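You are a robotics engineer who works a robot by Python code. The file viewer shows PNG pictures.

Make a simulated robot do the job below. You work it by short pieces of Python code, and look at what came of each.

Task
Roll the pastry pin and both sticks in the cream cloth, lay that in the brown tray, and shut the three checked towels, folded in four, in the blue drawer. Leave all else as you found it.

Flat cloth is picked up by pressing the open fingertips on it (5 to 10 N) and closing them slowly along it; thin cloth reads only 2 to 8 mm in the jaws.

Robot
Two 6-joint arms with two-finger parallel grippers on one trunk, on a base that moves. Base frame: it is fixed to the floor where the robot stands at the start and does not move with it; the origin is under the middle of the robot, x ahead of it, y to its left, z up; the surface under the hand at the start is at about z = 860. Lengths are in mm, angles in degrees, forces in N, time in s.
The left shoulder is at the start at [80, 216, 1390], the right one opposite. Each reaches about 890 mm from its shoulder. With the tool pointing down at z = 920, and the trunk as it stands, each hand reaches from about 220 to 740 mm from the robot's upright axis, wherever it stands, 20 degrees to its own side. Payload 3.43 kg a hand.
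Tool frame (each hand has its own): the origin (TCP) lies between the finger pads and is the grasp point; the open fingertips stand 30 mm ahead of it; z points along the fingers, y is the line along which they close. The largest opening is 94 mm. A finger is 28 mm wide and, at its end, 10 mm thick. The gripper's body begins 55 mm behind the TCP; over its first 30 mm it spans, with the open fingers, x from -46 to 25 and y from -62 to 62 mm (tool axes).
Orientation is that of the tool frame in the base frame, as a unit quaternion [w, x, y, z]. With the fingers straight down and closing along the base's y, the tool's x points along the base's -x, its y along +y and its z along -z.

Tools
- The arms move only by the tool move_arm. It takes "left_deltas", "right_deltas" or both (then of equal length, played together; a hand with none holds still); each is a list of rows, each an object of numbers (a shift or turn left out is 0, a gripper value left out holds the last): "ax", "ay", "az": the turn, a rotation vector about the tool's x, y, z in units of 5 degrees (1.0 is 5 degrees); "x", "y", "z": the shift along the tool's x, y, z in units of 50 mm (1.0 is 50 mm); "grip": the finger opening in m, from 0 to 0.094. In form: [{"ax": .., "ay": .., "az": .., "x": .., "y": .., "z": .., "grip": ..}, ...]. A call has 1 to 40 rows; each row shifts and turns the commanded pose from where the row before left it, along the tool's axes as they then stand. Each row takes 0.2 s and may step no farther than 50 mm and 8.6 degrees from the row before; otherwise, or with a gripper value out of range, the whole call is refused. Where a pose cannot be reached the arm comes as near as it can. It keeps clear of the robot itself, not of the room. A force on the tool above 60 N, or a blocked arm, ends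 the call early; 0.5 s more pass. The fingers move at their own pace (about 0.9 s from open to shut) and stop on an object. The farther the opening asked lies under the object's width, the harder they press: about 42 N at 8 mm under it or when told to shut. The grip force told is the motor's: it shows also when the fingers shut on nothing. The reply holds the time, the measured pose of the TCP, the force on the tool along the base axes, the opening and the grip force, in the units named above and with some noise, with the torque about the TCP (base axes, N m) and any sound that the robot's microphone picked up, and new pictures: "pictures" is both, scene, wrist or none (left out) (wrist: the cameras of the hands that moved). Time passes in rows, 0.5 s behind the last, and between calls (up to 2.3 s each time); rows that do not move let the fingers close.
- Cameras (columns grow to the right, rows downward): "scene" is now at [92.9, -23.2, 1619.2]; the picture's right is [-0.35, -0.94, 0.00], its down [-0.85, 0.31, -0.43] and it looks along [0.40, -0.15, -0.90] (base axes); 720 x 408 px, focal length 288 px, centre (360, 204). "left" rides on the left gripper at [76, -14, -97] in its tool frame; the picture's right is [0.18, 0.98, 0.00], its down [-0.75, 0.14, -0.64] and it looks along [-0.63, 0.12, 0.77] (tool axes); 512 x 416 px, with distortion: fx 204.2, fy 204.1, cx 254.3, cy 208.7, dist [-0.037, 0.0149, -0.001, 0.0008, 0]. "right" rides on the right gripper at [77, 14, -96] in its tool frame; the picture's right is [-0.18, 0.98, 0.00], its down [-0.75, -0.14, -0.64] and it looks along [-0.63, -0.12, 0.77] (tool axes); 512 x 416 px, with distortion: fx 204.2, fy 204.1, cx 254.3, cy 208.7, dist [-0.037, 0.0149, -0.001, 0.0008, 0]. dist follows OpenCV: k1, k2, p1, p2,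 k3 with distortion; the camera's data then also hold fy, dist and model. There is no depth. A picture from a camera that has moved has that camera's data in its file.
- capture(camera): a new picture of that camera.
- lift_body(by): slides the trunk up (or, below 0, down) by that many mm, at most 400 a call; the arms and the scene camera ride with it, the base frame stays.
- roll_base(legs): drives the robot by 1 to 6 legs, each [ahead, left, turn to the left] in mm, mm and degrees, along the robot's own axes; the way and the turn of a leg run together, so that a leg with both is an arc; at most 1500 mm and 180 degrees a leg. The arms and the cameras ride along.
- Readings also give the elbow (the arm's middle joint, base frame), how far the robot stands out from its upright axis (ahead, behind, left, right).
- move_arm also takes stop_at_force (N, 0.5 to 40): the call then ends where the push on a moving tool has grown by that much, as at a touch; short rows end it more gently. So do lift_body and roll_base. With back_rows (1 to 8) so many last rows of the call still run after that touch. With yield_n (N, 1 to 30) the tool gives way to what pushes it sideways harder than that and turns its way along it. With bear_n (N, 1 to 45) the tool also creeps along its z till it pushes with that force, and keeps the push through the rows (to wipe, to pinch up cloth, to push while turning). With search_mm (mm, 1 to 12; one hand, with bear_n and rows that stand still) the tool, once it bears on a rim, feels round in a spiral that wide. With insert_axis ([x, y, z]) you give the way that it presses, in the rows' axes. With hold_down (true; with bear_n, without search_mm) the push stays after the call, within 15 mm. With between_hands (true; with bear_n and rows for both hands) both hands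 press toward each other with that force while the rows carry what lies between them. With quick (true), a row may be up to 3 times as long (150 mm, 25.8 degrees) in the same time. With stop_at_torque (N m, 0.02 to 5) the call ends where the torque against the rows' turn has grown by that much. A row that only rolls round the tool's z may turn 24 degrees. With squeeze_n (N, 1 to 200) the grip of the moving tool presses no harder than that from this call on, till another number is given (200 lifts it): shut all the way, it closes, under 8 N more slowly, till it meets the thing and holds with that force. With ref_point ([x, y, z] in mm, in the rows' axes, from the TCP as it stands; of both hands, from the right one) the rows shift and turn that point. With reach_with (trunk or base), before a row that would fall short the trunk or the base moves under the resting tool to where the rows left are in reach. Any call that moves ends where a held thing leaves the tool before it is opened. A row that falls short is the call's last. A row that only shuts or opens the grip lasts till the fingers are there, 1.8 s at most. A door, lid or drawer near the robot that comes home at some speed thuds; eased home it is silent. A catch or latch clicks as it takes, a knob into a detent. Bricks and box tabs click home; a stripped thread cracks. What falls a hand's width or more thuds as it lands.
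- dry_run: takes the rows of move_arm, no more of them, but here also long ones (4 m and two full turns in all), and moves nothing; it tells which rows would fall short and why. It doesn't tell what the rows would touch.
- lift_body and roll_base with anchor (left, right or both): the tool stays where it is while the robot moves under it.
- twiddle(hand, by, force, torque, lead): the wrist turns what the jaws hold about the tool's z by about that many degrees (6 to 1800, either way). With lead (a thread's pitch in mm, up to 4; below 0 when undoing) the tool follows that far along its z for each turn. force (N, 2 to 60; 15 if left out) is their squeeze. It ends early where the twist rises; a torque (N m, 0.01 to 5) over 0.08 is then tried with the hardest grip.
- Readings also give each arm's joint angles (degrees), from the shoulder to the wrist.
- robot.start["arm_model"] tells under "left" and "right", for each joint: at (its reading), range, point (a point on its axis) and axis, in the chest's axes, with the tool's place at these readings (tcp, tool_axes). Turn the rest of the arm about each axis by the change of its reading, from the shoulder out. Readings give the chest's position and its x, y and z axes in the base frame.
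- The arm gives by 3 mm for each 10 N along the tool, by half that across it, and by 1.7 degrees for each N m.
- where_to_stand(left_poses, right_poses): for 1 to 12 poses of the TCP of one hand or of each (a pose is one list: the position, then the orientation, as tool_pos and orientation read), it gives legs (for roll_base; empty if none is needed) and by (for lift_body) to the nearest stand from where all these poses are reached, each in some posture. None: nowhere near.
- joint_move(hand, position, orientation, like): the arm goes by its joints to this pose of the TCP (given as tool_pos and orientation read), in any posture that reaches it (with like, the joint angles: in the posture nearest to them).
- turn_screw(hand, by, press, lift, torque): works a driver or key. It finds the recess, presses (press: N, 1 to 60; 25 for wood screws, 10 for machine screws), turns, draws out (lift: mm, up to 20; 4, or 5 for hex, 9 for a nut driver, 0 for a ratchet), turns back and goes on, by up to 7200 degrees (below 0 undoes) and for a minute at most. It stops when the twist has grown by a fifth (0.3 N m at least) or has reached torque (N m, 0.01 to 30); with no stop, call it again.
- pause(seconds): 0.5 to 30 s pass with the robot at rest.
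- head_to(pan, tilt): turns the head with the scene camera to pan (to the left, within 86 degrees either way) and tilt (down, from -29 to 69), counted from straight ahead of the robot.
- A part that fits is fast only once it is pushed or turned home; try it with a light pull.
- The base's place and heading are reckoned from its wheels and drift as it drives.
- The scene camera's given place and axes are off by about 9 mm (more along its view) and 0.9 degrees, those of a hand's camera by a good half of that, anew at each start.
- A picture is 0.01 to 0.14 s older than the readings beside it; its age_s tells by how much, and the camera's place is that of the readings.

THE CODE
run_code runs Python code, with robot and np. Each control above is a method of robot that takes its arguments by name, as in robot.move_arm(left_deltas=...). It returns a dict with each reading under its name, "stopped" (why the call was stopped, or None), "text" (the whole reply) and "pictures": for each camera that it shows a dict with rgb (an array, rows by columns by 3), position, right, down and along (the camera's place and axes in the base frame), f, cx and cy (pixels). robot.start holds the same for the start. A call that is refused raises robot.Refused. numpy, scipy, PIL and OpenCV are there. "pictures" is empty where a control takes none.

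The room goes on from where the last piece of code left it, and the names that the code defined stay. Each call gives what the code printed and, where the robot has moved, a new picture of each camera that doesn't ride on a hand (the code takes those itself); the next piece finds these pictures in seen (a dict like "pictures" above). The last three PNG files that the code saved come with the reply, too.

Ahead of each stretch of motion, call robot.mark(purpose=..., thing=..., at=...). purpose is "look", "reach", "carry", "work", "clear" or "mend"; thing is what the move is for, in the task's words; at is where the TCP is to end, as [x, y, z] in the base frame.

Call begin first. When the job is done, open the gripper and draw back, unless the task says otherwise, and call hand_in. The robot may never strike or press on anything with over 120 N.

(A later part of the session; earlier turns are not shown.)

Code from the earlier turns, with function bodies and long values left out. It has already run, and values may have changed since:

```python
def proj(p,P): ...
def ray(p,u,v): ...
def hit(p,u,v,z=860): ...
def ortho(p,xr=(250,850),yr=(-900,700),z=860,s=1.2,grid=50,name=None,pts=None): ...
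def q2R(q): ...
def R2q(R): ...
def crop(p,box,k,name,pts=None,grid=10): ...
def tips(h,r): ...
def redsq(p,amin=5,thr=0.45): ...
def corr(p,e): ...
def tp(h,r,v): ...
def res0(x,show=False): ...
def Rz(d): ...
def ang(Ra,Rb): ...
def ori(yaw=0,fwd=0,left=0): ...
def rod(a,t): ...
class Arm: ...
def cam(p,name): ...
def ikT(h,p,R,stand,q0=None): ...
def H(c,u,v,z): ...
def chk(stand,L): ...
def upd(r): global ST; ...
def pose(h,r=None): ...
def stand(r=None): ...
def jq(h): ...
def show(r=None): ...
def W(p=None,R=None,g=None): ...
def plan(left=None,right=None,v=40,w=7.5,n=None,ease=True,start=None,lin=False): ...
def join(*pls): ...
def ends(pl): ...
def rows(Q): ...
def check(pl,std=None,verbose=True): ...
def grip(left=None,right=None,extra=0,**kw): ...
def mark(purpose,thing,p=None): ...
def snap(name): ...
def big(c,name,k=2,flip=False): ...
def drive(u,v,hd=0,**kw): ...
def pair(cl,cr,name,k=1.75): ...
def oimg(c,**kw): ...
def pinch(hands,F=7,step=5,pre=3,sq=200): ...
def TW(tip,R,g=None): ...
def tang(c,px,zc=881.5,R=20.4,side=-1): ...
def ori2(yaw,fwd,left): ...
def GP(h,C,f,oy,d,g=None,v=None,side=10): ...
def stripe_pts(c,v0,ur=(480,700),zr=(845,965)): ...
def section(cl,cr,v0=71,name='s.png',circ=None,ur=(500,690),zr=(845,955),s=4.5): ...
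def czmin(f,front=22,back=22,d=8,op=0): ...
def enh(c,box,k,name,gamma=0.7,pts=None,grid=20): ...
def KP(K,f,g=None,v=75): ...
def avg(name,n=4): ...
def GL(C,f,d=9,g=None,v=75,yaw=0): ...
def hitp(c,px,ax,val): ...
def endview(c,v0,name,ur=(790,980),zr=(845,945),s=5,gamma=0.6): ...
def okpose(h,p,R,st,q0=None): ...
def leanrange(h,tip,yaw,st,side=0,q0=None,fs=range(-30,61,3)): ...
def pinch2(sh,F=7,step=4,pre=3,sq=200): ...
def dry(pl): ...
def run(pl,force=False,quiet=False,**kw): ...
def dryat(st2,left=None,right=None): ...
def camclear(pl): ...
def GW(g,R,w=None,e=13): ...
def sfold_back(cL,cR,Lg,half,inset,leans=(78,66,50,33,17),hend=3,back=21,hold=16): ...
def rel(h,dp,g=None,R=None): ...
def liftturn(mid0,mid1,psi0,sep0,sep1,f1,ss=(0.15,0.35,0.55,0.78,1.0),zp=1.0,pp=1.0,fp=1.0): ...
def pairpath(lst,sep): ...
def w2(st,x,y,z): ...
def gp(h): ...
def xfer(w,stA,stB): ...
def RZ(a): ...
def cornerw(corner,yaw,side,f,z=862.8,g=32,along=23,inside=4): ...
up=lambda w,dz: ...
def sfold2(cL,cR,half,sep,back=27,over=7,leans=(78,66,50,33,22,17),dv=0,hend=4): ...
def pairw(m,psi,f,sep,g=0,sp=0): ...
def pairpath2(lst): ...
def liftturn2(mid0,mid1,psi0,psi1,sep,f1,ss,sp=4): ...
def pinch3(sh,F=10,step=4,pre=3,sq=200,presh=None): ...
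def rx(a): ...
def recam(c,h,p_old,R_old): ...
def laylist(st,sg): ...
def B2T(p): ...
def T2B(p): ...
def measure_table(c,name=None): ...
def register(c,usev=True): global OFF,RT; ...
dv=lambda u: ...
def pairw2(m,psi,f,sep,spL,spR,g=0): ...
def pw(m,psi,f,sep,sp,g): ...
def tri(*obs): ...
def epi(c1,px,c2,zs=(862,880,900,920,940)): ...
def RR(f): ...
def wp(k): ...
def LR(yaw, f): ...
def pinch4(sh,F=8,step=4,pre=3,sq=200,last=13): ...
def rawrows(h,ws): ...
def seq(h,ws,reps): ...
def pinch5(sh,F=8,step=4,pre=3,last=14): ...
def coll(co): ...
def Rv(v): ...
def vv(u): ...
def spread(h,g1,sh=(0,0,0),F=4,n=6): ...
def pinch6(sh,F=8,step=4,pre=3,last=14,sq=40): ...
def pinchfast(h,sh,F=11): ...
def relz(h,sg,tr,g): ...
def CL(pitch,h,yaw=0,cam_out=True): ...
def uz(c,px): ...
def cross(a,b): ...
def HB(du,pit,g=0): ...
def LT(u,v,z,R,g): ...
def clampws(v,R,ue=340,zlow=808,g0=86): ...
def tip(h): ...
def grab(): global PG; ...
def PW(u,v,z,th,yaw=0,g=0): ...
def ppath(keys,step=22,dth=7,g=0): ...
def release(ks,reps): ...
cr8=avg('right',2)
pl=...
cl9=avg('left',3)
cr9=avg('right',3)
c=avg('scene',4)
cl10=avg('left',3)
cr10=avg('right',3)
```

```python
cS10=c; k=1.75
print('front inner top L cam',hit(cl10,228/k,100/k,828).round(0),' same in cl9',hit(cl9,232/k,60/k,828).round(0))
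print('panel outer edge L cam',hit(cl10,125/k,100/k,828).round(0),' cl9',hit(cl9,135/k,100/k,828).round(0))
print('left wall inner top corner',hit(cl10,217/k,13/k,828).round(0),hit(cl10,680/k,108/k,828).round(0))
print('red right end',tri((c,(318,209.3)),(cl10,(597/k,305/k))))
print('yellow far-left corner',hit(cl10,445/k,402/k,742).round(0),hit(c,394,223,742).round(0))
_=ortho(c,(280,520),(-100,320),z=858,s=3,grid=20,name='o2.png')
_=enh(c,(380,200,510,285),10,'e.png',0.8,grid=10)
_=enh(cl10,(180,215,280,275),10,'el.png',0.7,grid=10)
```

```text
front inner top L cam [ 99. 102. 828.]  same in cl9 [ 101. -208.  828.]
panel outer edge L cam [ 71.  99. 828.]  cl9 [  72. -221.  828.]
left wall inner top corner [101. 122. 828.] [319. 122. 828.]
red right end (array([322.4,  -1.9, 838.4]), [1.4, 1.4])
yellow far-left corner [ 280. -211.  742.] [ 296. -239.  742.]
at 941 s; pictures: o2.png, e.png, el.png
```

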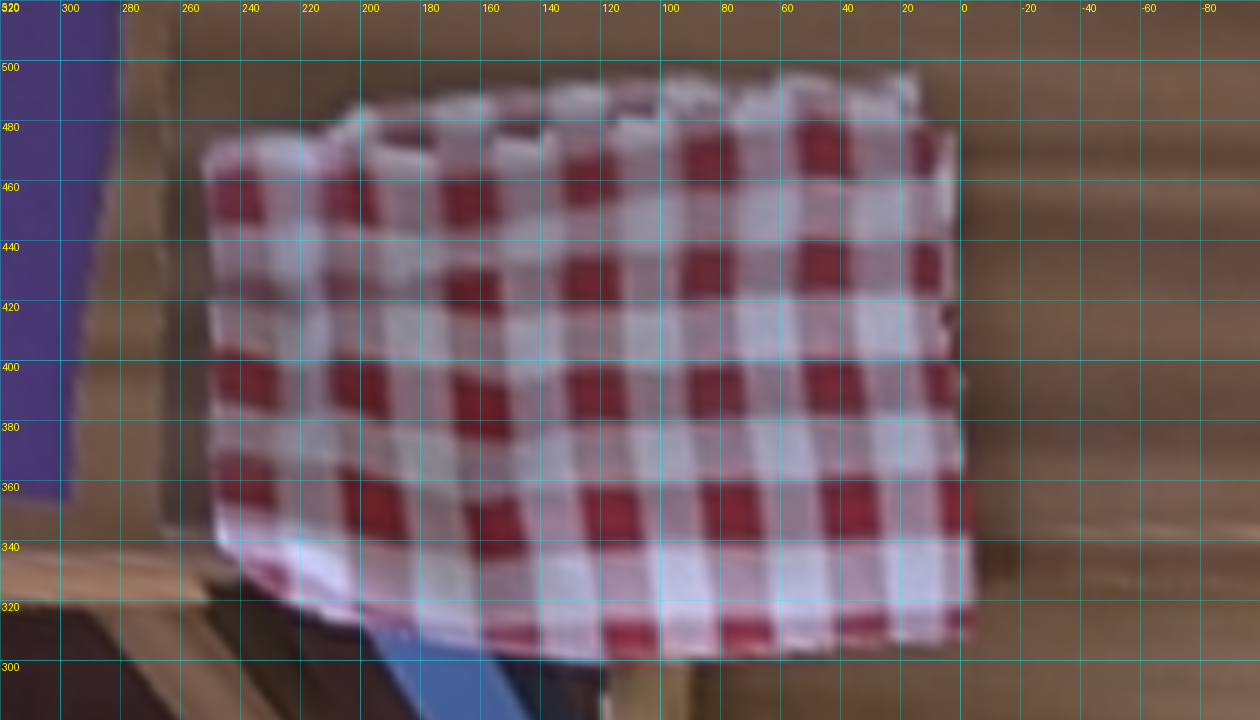

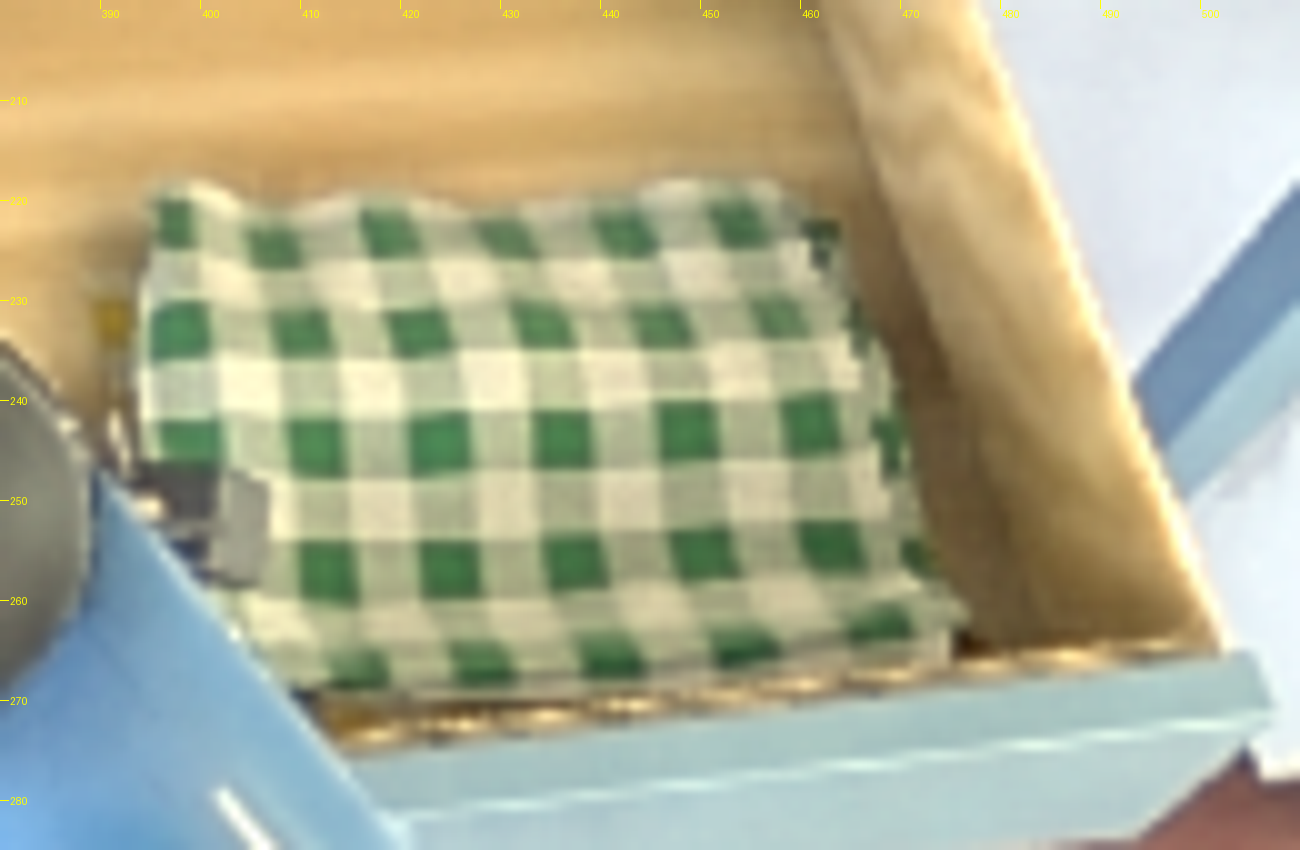

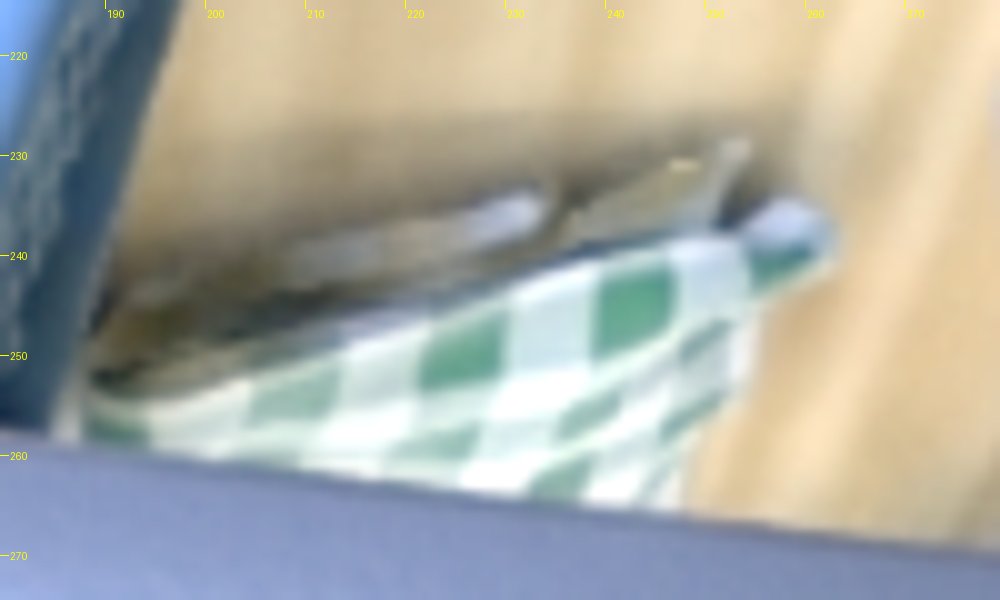

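```python
RL=CL(14,'left',-5); RRr=CL(14,'right',6)
wl=[W([192,125,922],CL(42,'left',-5),72),W([262,190,876],RL,82)]
wr=[W([192,-30,920],CL(42,'right',6),72),W([262,36,872],RRr,82)]
pl=plan(left=wl,right=wr,v=35,w=7.5)
mark('reach','red checked towel',wl[-1][0])
run(pl)
cl11=avg('left',3); cr11=avg('right',3); _=pair(cl11,cr11,'p.png')
c=avg('scene',3); _=enh(c,(200,140,380,290),7,'e.png',0.8,grid=10)
```

```text
check left rows 9 err 0.2@9 min [ -18.  -23.  104.   -5.  -92. -157.] max [ 17. -17. 135.  64. -24. -74.] dq 18 elbow zmin 983 lowest 819.3
 check right rows 9 err 0.1@8 min [-54.  -8.  80. -75. -94. -58.] max [-38.   6. 126. -10. -48.  -7.] dq 12 elbow zmin 976 lowest 815.3
left p [261.9 189.1 876.9] z [ 0.97 -0.08 -0.24] y [ 0.24 -0.02  0.97] w 82.1 gf 0.0 F [ 0.7  0.1 -1.6] q [  18  -17  104   63  -25 -156]
right p [261.3  35.4 872.4] z [ 0.96  0.11 -0.25] y [-0.24 -0.02 -0.97] w 82.1 gf 0.0 F [-1.6 -0.4 -4.9] q [-54   6  80 -75 -48  -7]
stand [-246.7  -82.2   -0.1 1340.2] t 943.8 stopped None ["left joints allow a turn about the tool's z of: [10.0, -330.0]", "right joints allow a turn about the tool's z of: [180.0, -160.0]"]
at 944 s; pictures: scene, p.png, e.png
```

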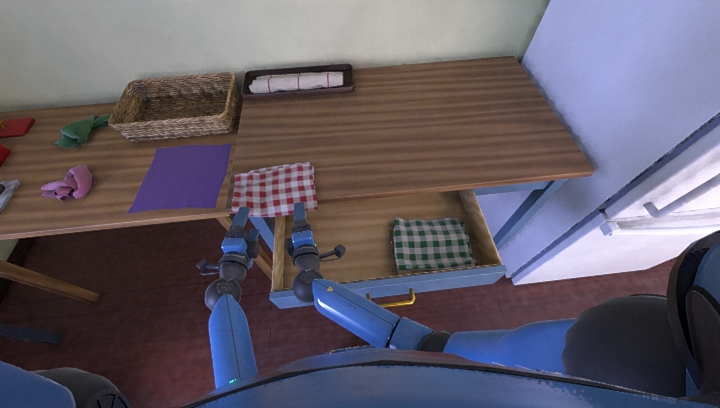

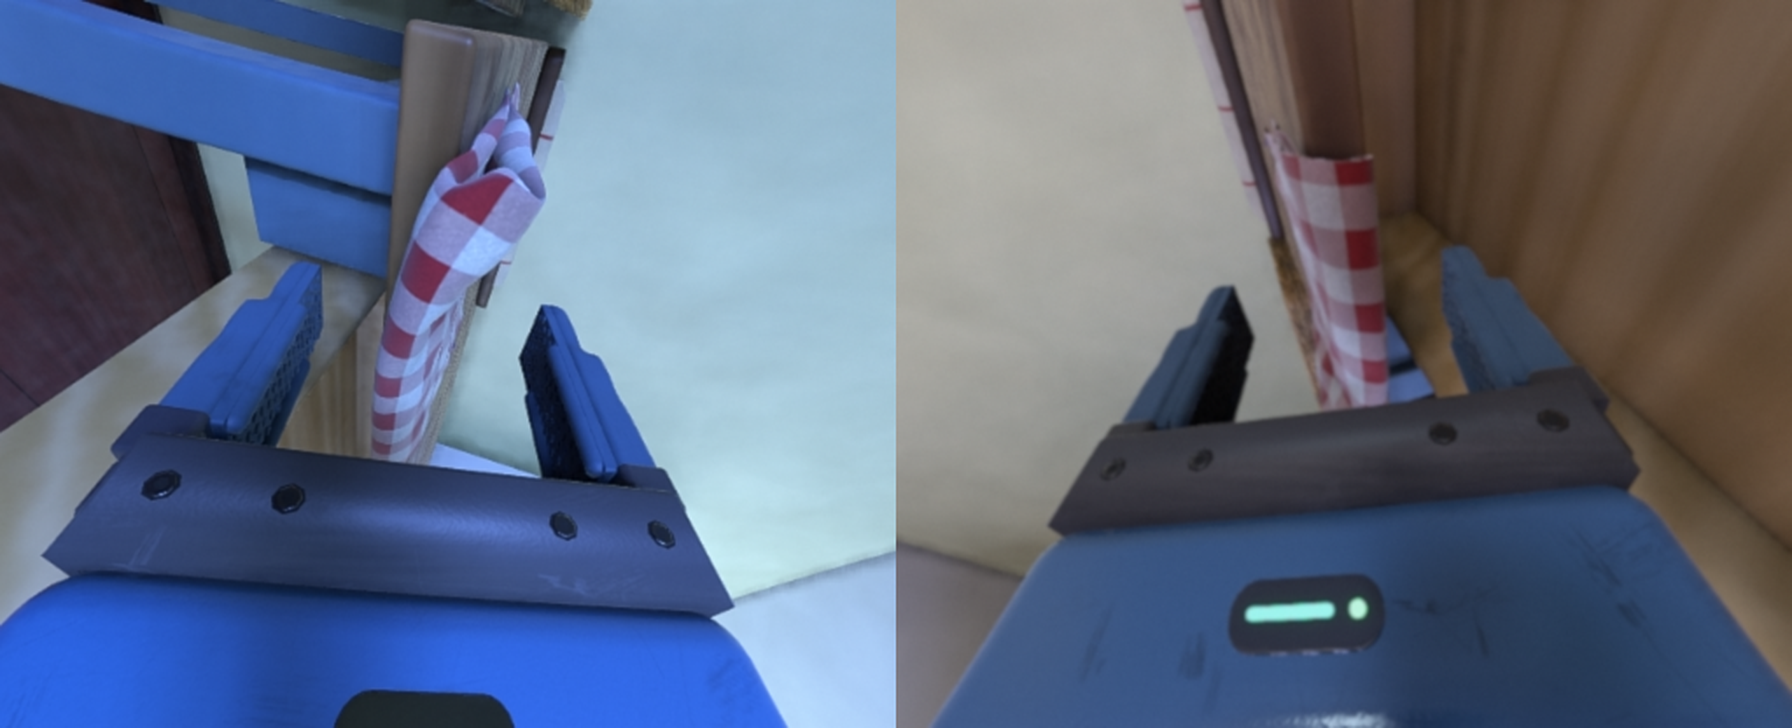

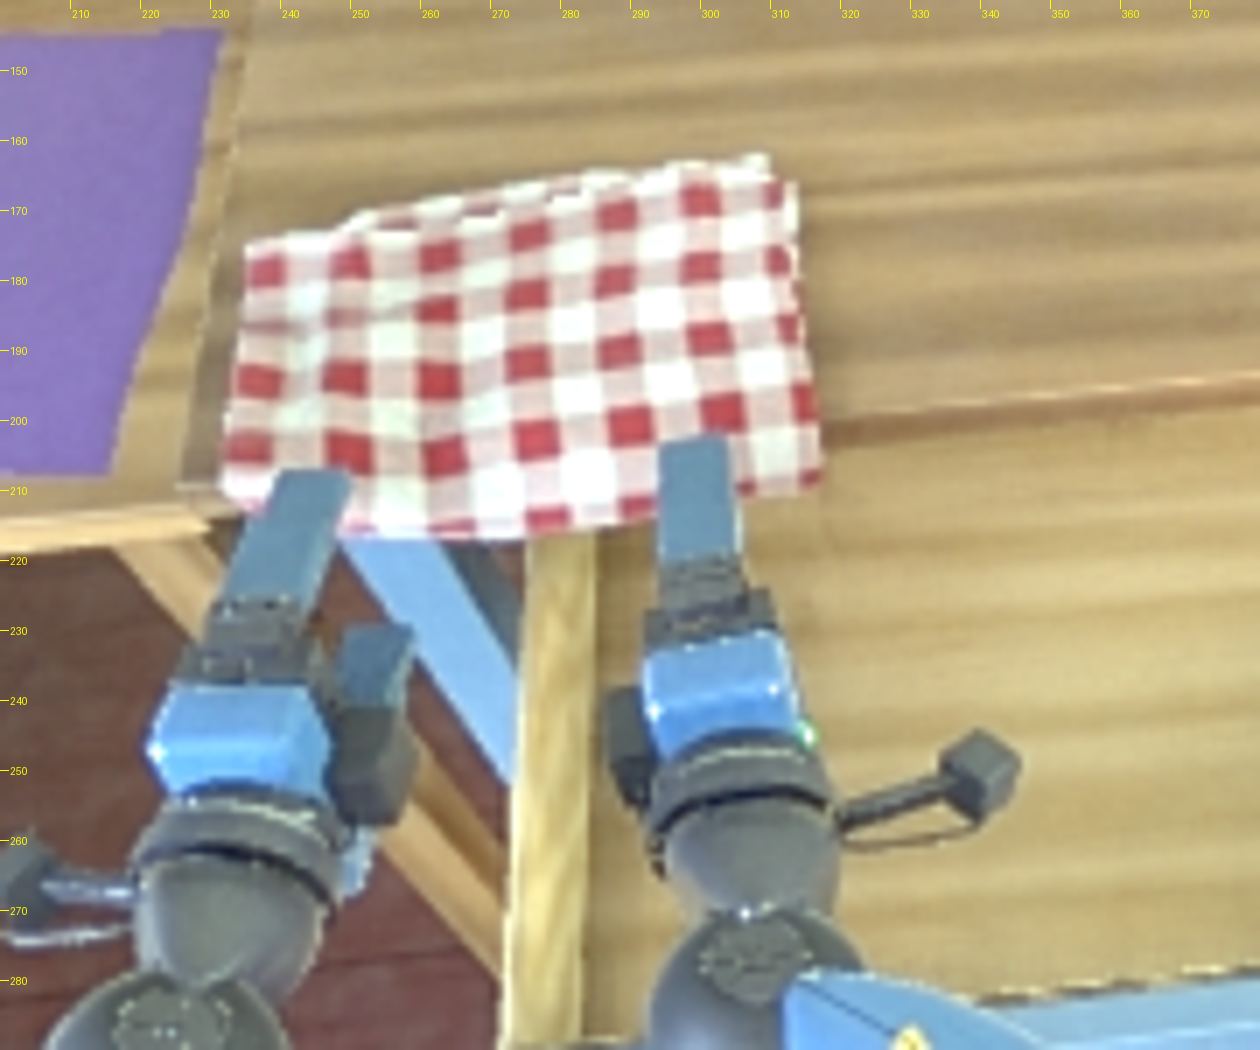

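```python
k=1.75
print('table corner',tri((c,(225.5,209.4)),(cl11,(472/k,32/k))))
print('sq2',tri((c,(250.5,215.8)),(cl11,(423/k,277/k))),'sq3',tri((c,(264.3,215.4)),(cl11,(398/k,341/k))),'sq4',tri((c,(278,214)),(cl11,(388/k,387/k))))
print('right end',tri((c,(317.3,209.3)),(cr11,((1372-896)/k,156/k))))
print('edge by right cam/scene',cross(uz(cr11,((1294-896)/k,80/k)),uz(c,(330,200))),cross(uz(cr11,((1358-896)/k,80/k)),uz(c,(330,203.3))))
_=enh(cl11,(200,10,330,270),4,'el.png',0.8); _=enh(cr11,(195,40,305,240),5,'er.png',0.8)
```

```text
table corner (array([344.9, 267.5, 856.6]), [0.8, 0.8])
sq2 (array([310.2, 189.3, 860.6]), [0.1, 0.1]) sq3 (array([309.8, 151.1, 853.5]), [1.0, 1.0]) sq4 (array([311.6, 112.3, 849.9]), [1.0, 1.0])
right end (array([323.3,  -1.4, 835.1]), [0.0, 0.0])
edge by right cam/scene [336.3 858.7] [341.6 832.6]
at 944 s; pictures: el.png, er.png
```

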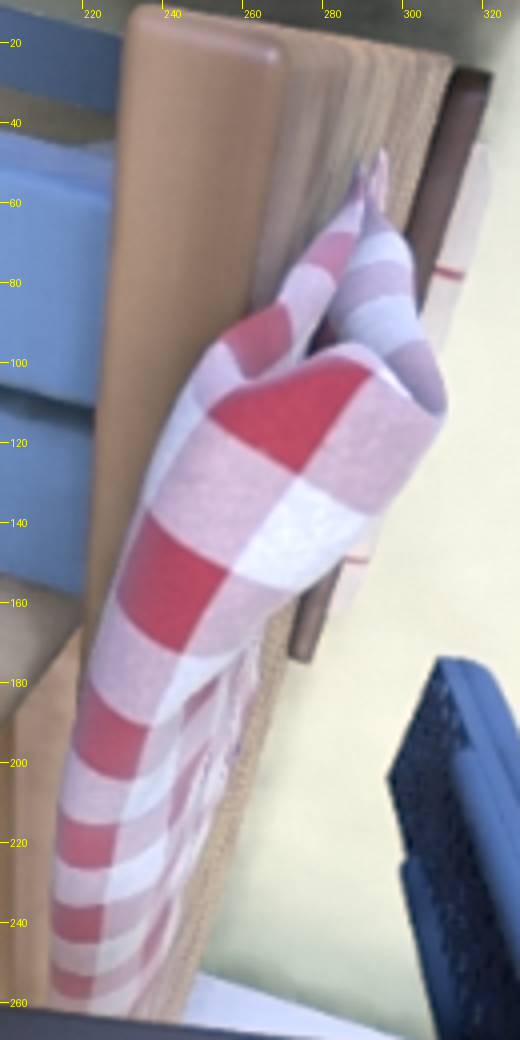

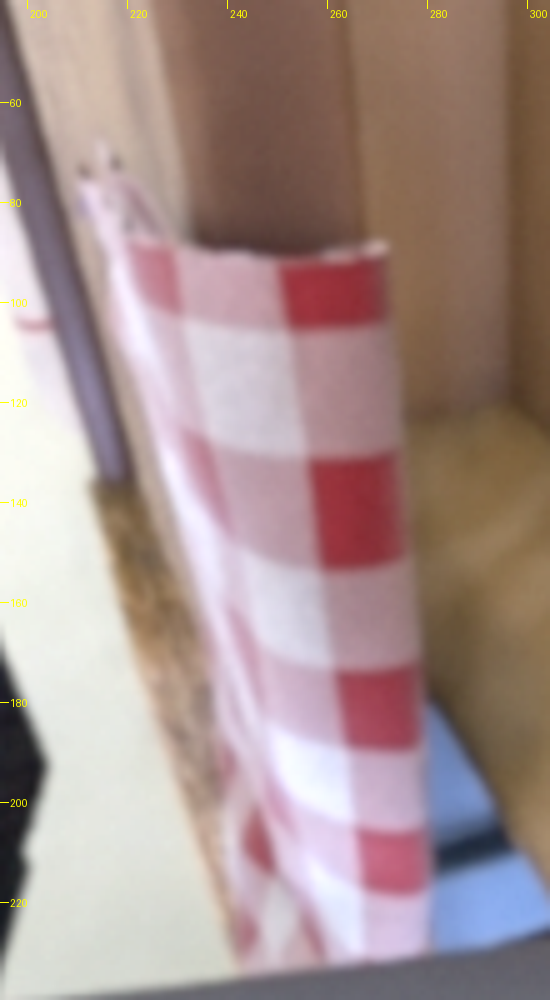

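```python
wl=[LT(338,191,829,RL,82),LT(337,191,846,RL,60),LT(337,191,860,RL,34),LT(338,191,868,RL,10),TW([339,191,872],RL,0)]
wr=[LT(338,40,814,RRr,82),LT(335,40,834,RRr,66),LT(334,40,853,RRr,36),LT(335,40,866,RRr,10),TW([336,40,871],RRr,0)]
mark('reach','red checked towel',wl[-1][0])
pl={'left':seq('left',wl+[wl[-1]],[4,2,2,2,1,2]),'right':seq('right',wr+[wr[-1]],[4,2,2,2,1,2])}
run(pl)
cl12=avg('left',2); cr12=avg('right',2); _=pair(cl12,cr12,'p.png')
c=avg('scene',3); _=enh(c,(200,140,360,265),8,'e.png',0.8,grid=10)
```

```text
check left rows 13 err 0.1@6 min [  15.  -17.   96.   57.  -25. -157.] max [  18.   -9.  104.   63.  -23. -149.] dq 2 elbow zmin 977 lowest 819.3
 check right rows 13 err 0.1@6 min [-54.   6.  68. -79. -48.  -8.] max [-48.  13.  80. -75. -41.  -3.] dq 3 elbow zmin 984 lowest 804.3
left p [310.3 193.2 878.4] z [ 0.97 -0.08 -0.24] y [ 0.24 -0.02  0.97] w 6.7 gf 26.9 F [ 1.6  0.3 -3.3] q [  16  -10   98   59  -23 -152]
right p [307.3  36.7 878.8] z [ 0.97  0.1  -0.24] y [-0.24 -0.02 -0.97] w 10.3 gf 37.7 F [ 0.8 -0.1 -6.6] q [-49  11  74 -75 -44  -8]
stand [-246.3  -82.    -0.1 1340.2] t 947.1 stopped None ["left joints allow a turn about the tool's z of: [20.0, -320.0]", "right joints allow a turn about the tool's z of: [180.0, -160.0]"]
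at 947 s; pictures: scene, p.png, e.png
```

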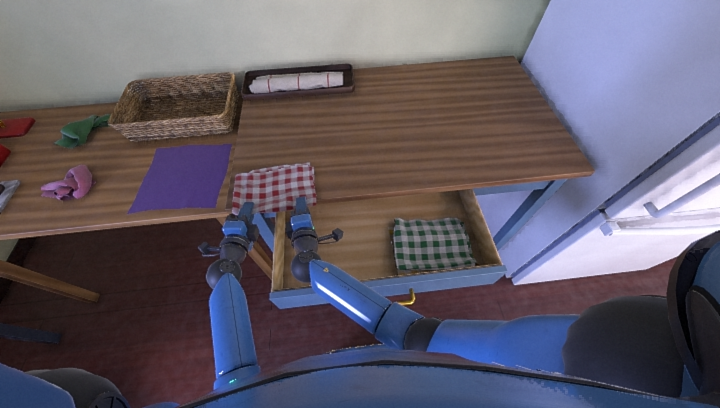

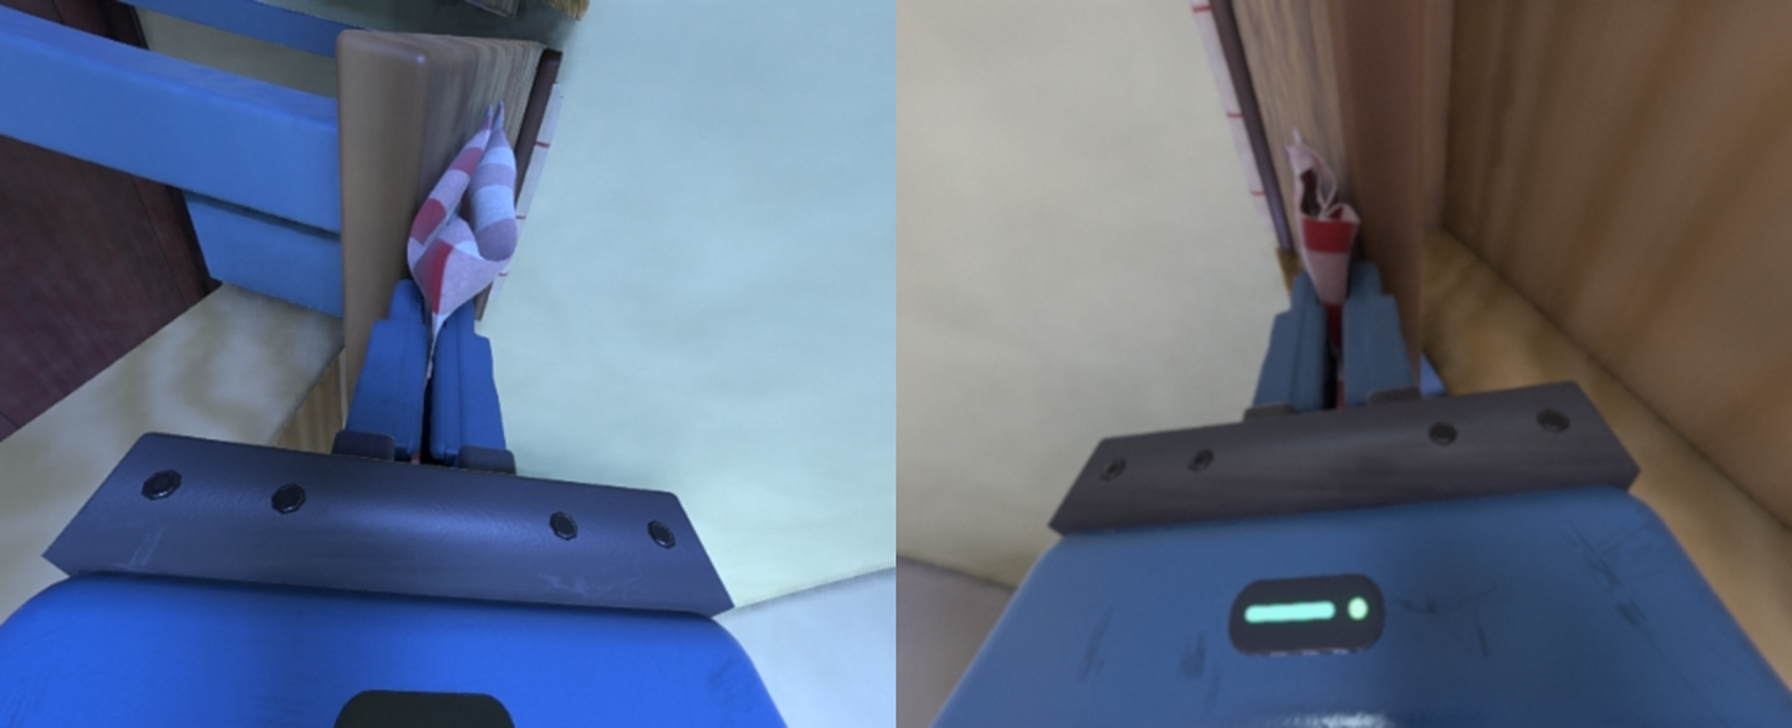

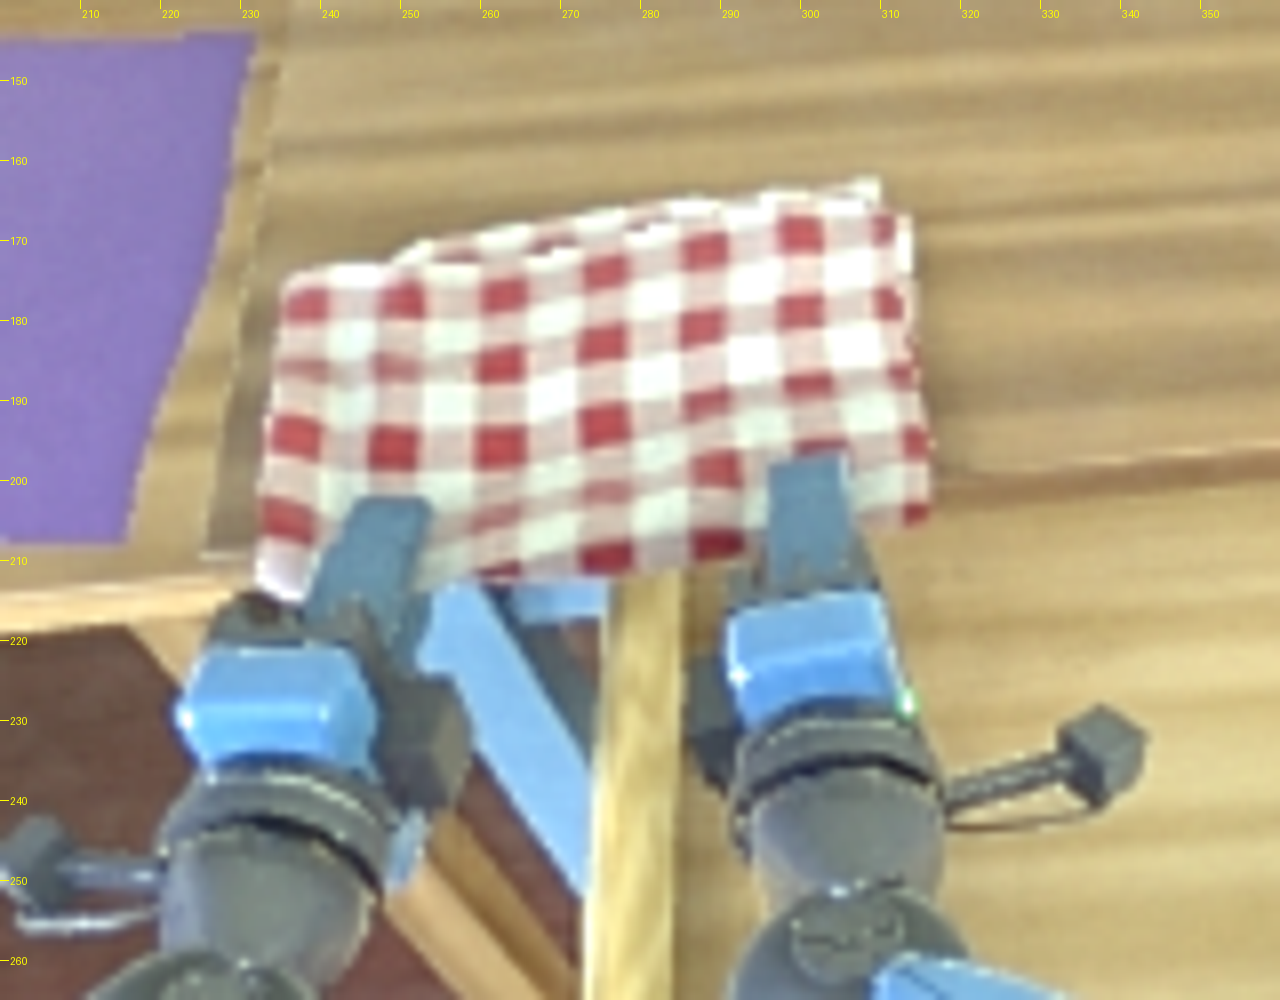

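```python
grab(); M=PG['M']
keys=[(*M,PG['th'],0),(327,M[1],922,25,-1),(292,M[1]-4,990,38,-2),(272,68,1012,45,-2),(274,-22,1006,50,-2),(290,-54,964,59,-2),(308,-56,915,68,-2)]
KR=keys
pl=ppath(keys,step=22); print(len(pl['left']))
mark('carry','red checked towel',pl['left'][-1][0])
run(pl)
cl12=avg('left',2); cr12=avg('right',2); _=pair(cl12,cr12,'p.png')
c=avg('scene',3); _=enh(c,(260,160,420,280),8,'e.png',0.8,grid=10)
```

```text
[337.8 115.1 871.4] 13.934578272936882
20
 check left rows 19 err 0.1@3 min [ -14.  -10.   98.   -1.  -99. -152.] max [ 16.  12. 136.  59. -23. -80.] dq 13 elbow zmin 976 lowest 831.5
 check right rows 19 err 0.1@2 min [ -50.    9.   74.  -75. -101.  -72.] max [-22.  15. 126.  -5. -43.  -8.] dq 12 elbow zmin 988 lowest 831.8
left p [298.6  23.5 939.2] z [ 0.37 -0.12 -0.92] y [ 0.93 -0.03  0.38] w 6.7 gf 26.7 F [ 0.  -0.5 -0.1] q [-12  12 110   2 -99 -80]
right p [ 294.4 -133.5  946.2] z [ 0.38  0.06 -0.92] y [-0.93 -0.01 -0.38] w 10.3 gf 37.8 F [ 1.7  0.8 -3.7] q [ -22   14  108   -5 -100  -72]
stand [-246.7  -82.    -0.1 1340.2] t 951.5 stopped None ["left joints allow a turn about the tool's z of: [90.0, -250.0]", "right joints allow a turn about the tool's z of: [240.0, -100.0]"]
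at 952 s; pictures: scene, p.png, e.png
```

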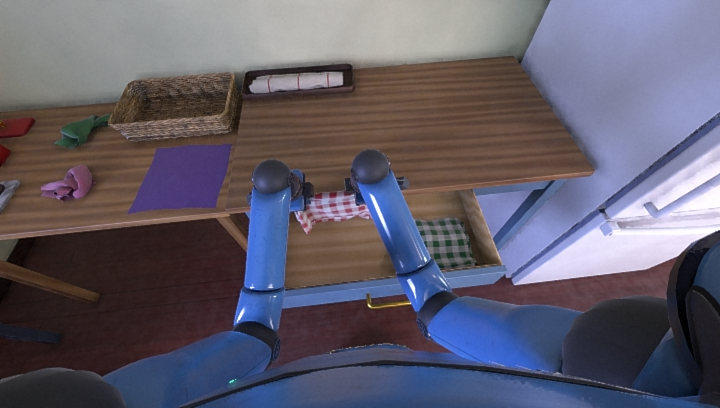

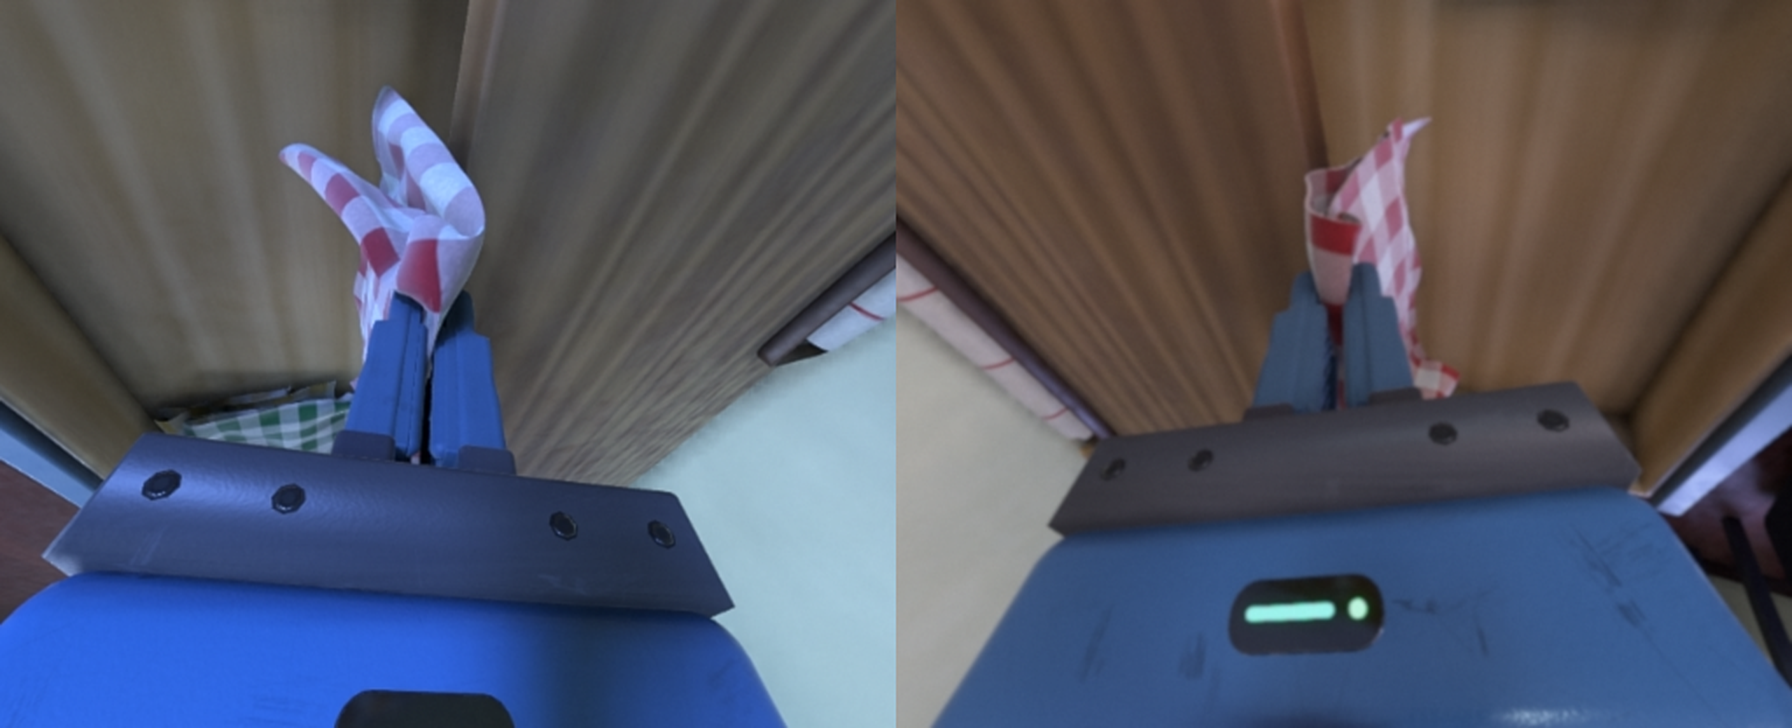

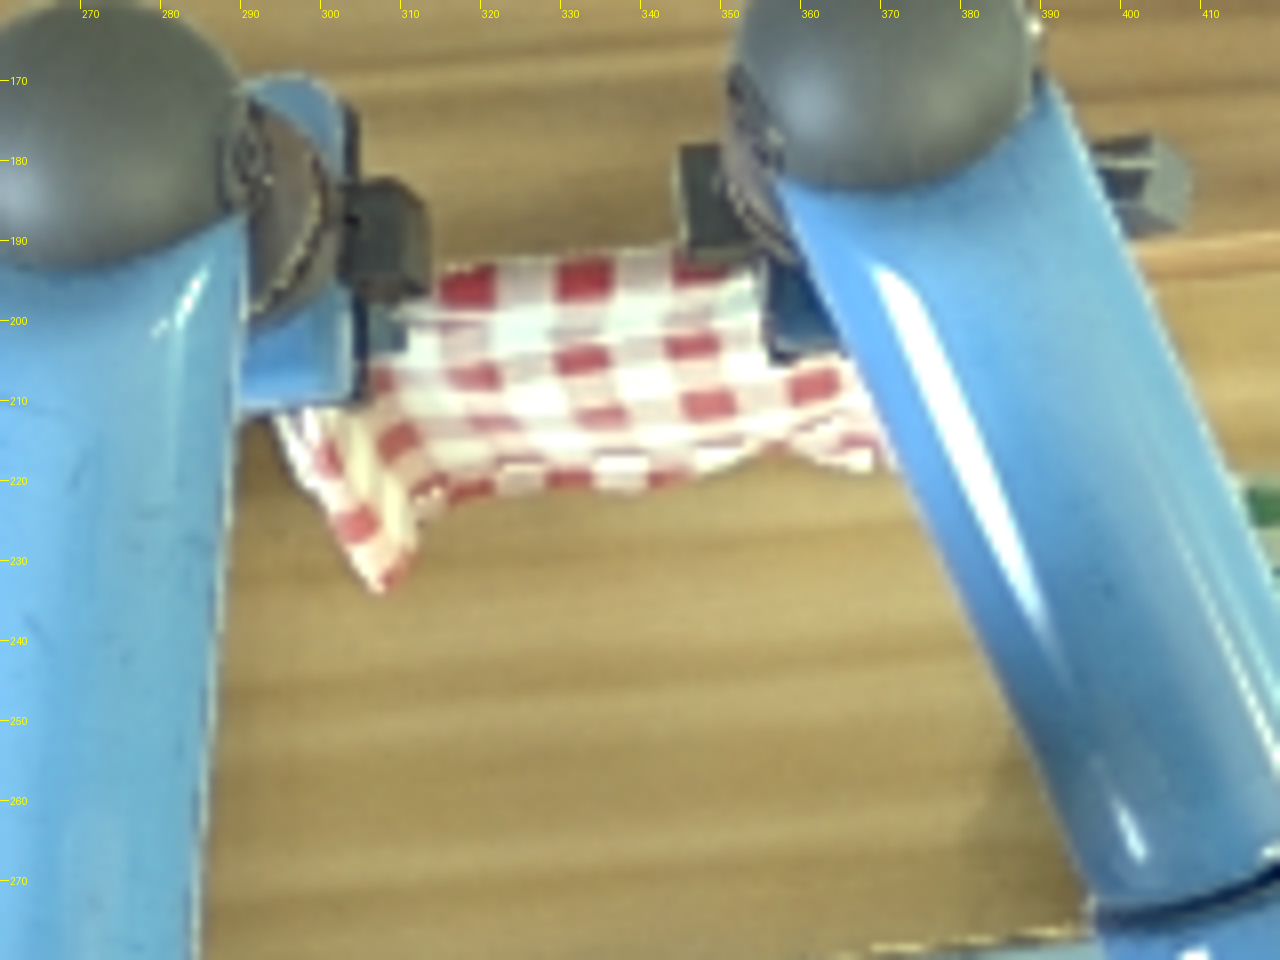

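```python
k=1.75
print('LL corner (lower half)',tri((c,(307,234)),(cl12,(281/k,153/k))),tri((cr12,((1456-896)/k,375/k)),(cl12,(281/k,153/k))))
print('upper half left corner',hitp(cl12,(385/k,87/k),1,70),hitp(cl12,(385/k,87/k),1,60))
print('right corners',hitp(cr12,((1430-896)/k,119/k),2,775),hitp(cr12,((1398-896)/k,120/k),2,765))
print(tip('left'),tip('right'))
_=enh(cl12,(145,35,295,230),5,'el.png',0.8); _=enh(cr12,(215,50,335,240),5,'er.png',0.8)
```

```text
LL corner (lower half) (array([266. ,  37.7, 793.6]), [0.6, 0.6]) (array([268.3,  36. , 790.1]), [1.9, 1.9])
upper half left corner [320.  70. 795.] [334.  60. 739.]
right corners [ 297. -165.  775.] [ 320. -164.  765.]
[309.75881232  19.9243648  911.58821644] [ 305.60801464 -131.58682933  918.45491392]
at 952 s; pictures: el.png, er.png
```

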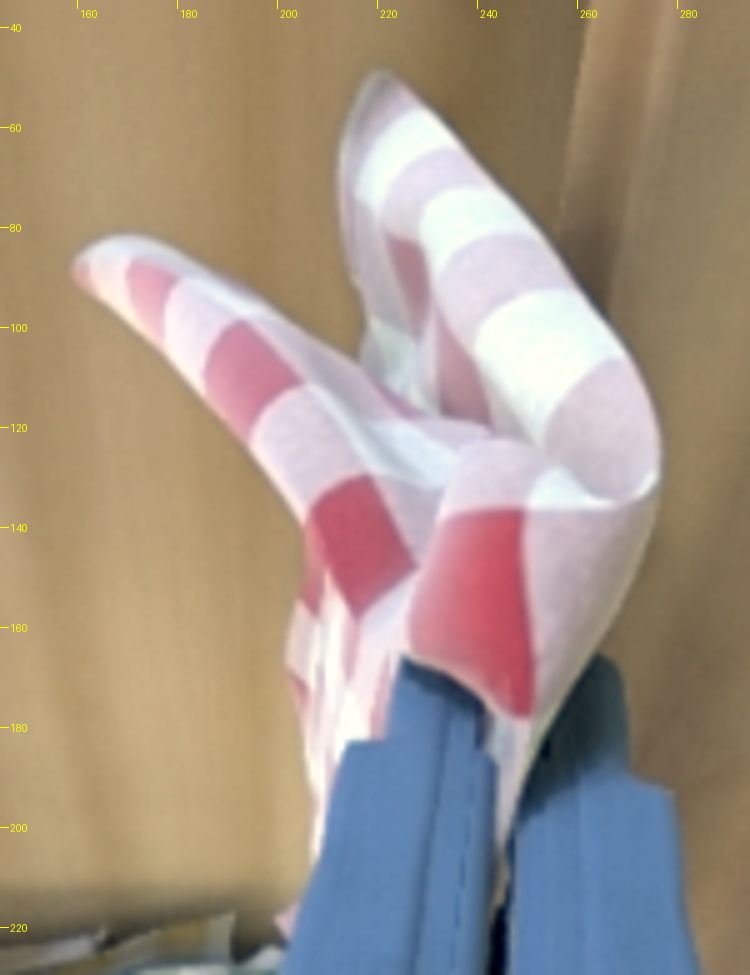

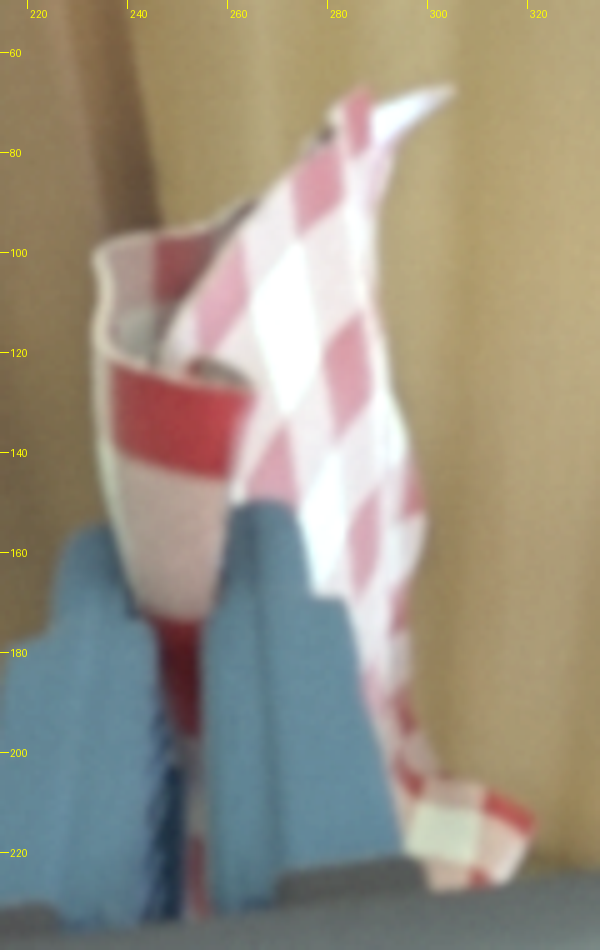

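```python
keys=[KR[-1],(318,-32,900,69,-2),(319,-26,885,69,-2),(304,-30,869,70,-2),(289,-37,852,70,-2),(263,-52,846,71,-2),(236,-64,841,72,-2)]
pl=ppath(keys,step=13); print(len(pl['left']))
mark('carry','red checked towel',PW(168,-68,781,75,-2)['left'][0])
run(pl)
cl12=avg('left',3); cr12=avg('right',3)
_=enh(cl12,(170,40,350,230),5,'el.png',0.8); _=enh(cr12,(160,40,330,240),5,'er.png',0.8)
c=avg('scene',3); _=enh(c,(270,190,400,280),9,'e.png',0.8,grid=10)
```

```text
14
 check left rows 13 err 0.2@6 min [-16.   0. 105.   2. -99. -84.] max [ -8.  12. 111.   4. -91. -77.] dq 2 elbow zmin 978 lowest 832.9
 check right rows 13 err 0.2@7 min [ -25.    2.   99.   -5. -100.  -72.] max [-22.  17. 110.  -4. -92. -68.] dq 3 elbow zmin 980 lowest 840.8
left p [229.4  14.2 865.8] z [ 0.3  -0.12 -0.95] y [ 0.95 -0.03  0.31] w 6.7 gf 26.7 F [ 1.4 -0.3 -0.2] q [-16   0 111   2 -93 -76]
right p [ 225.3 -141.   872.3] z [ 0.31  0.06 -0.95] y [-0.95 -0.02 -0.31] w 10.3 gf 37.8 F [ 2.3  1.  -3.1] q [-24   2 110  -4 -94 -69]
stand [-246.1  -82.1   -0.1 1340.2] t 955.9 stopped None ["left joints allow a turn about the tool's z of: [90.0, -240.0]", "right joints allow a turn about the tool's z of: [240.0, -100.0]"]
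at 956 s; pictures: scene, el.png, er.png, e.png
```

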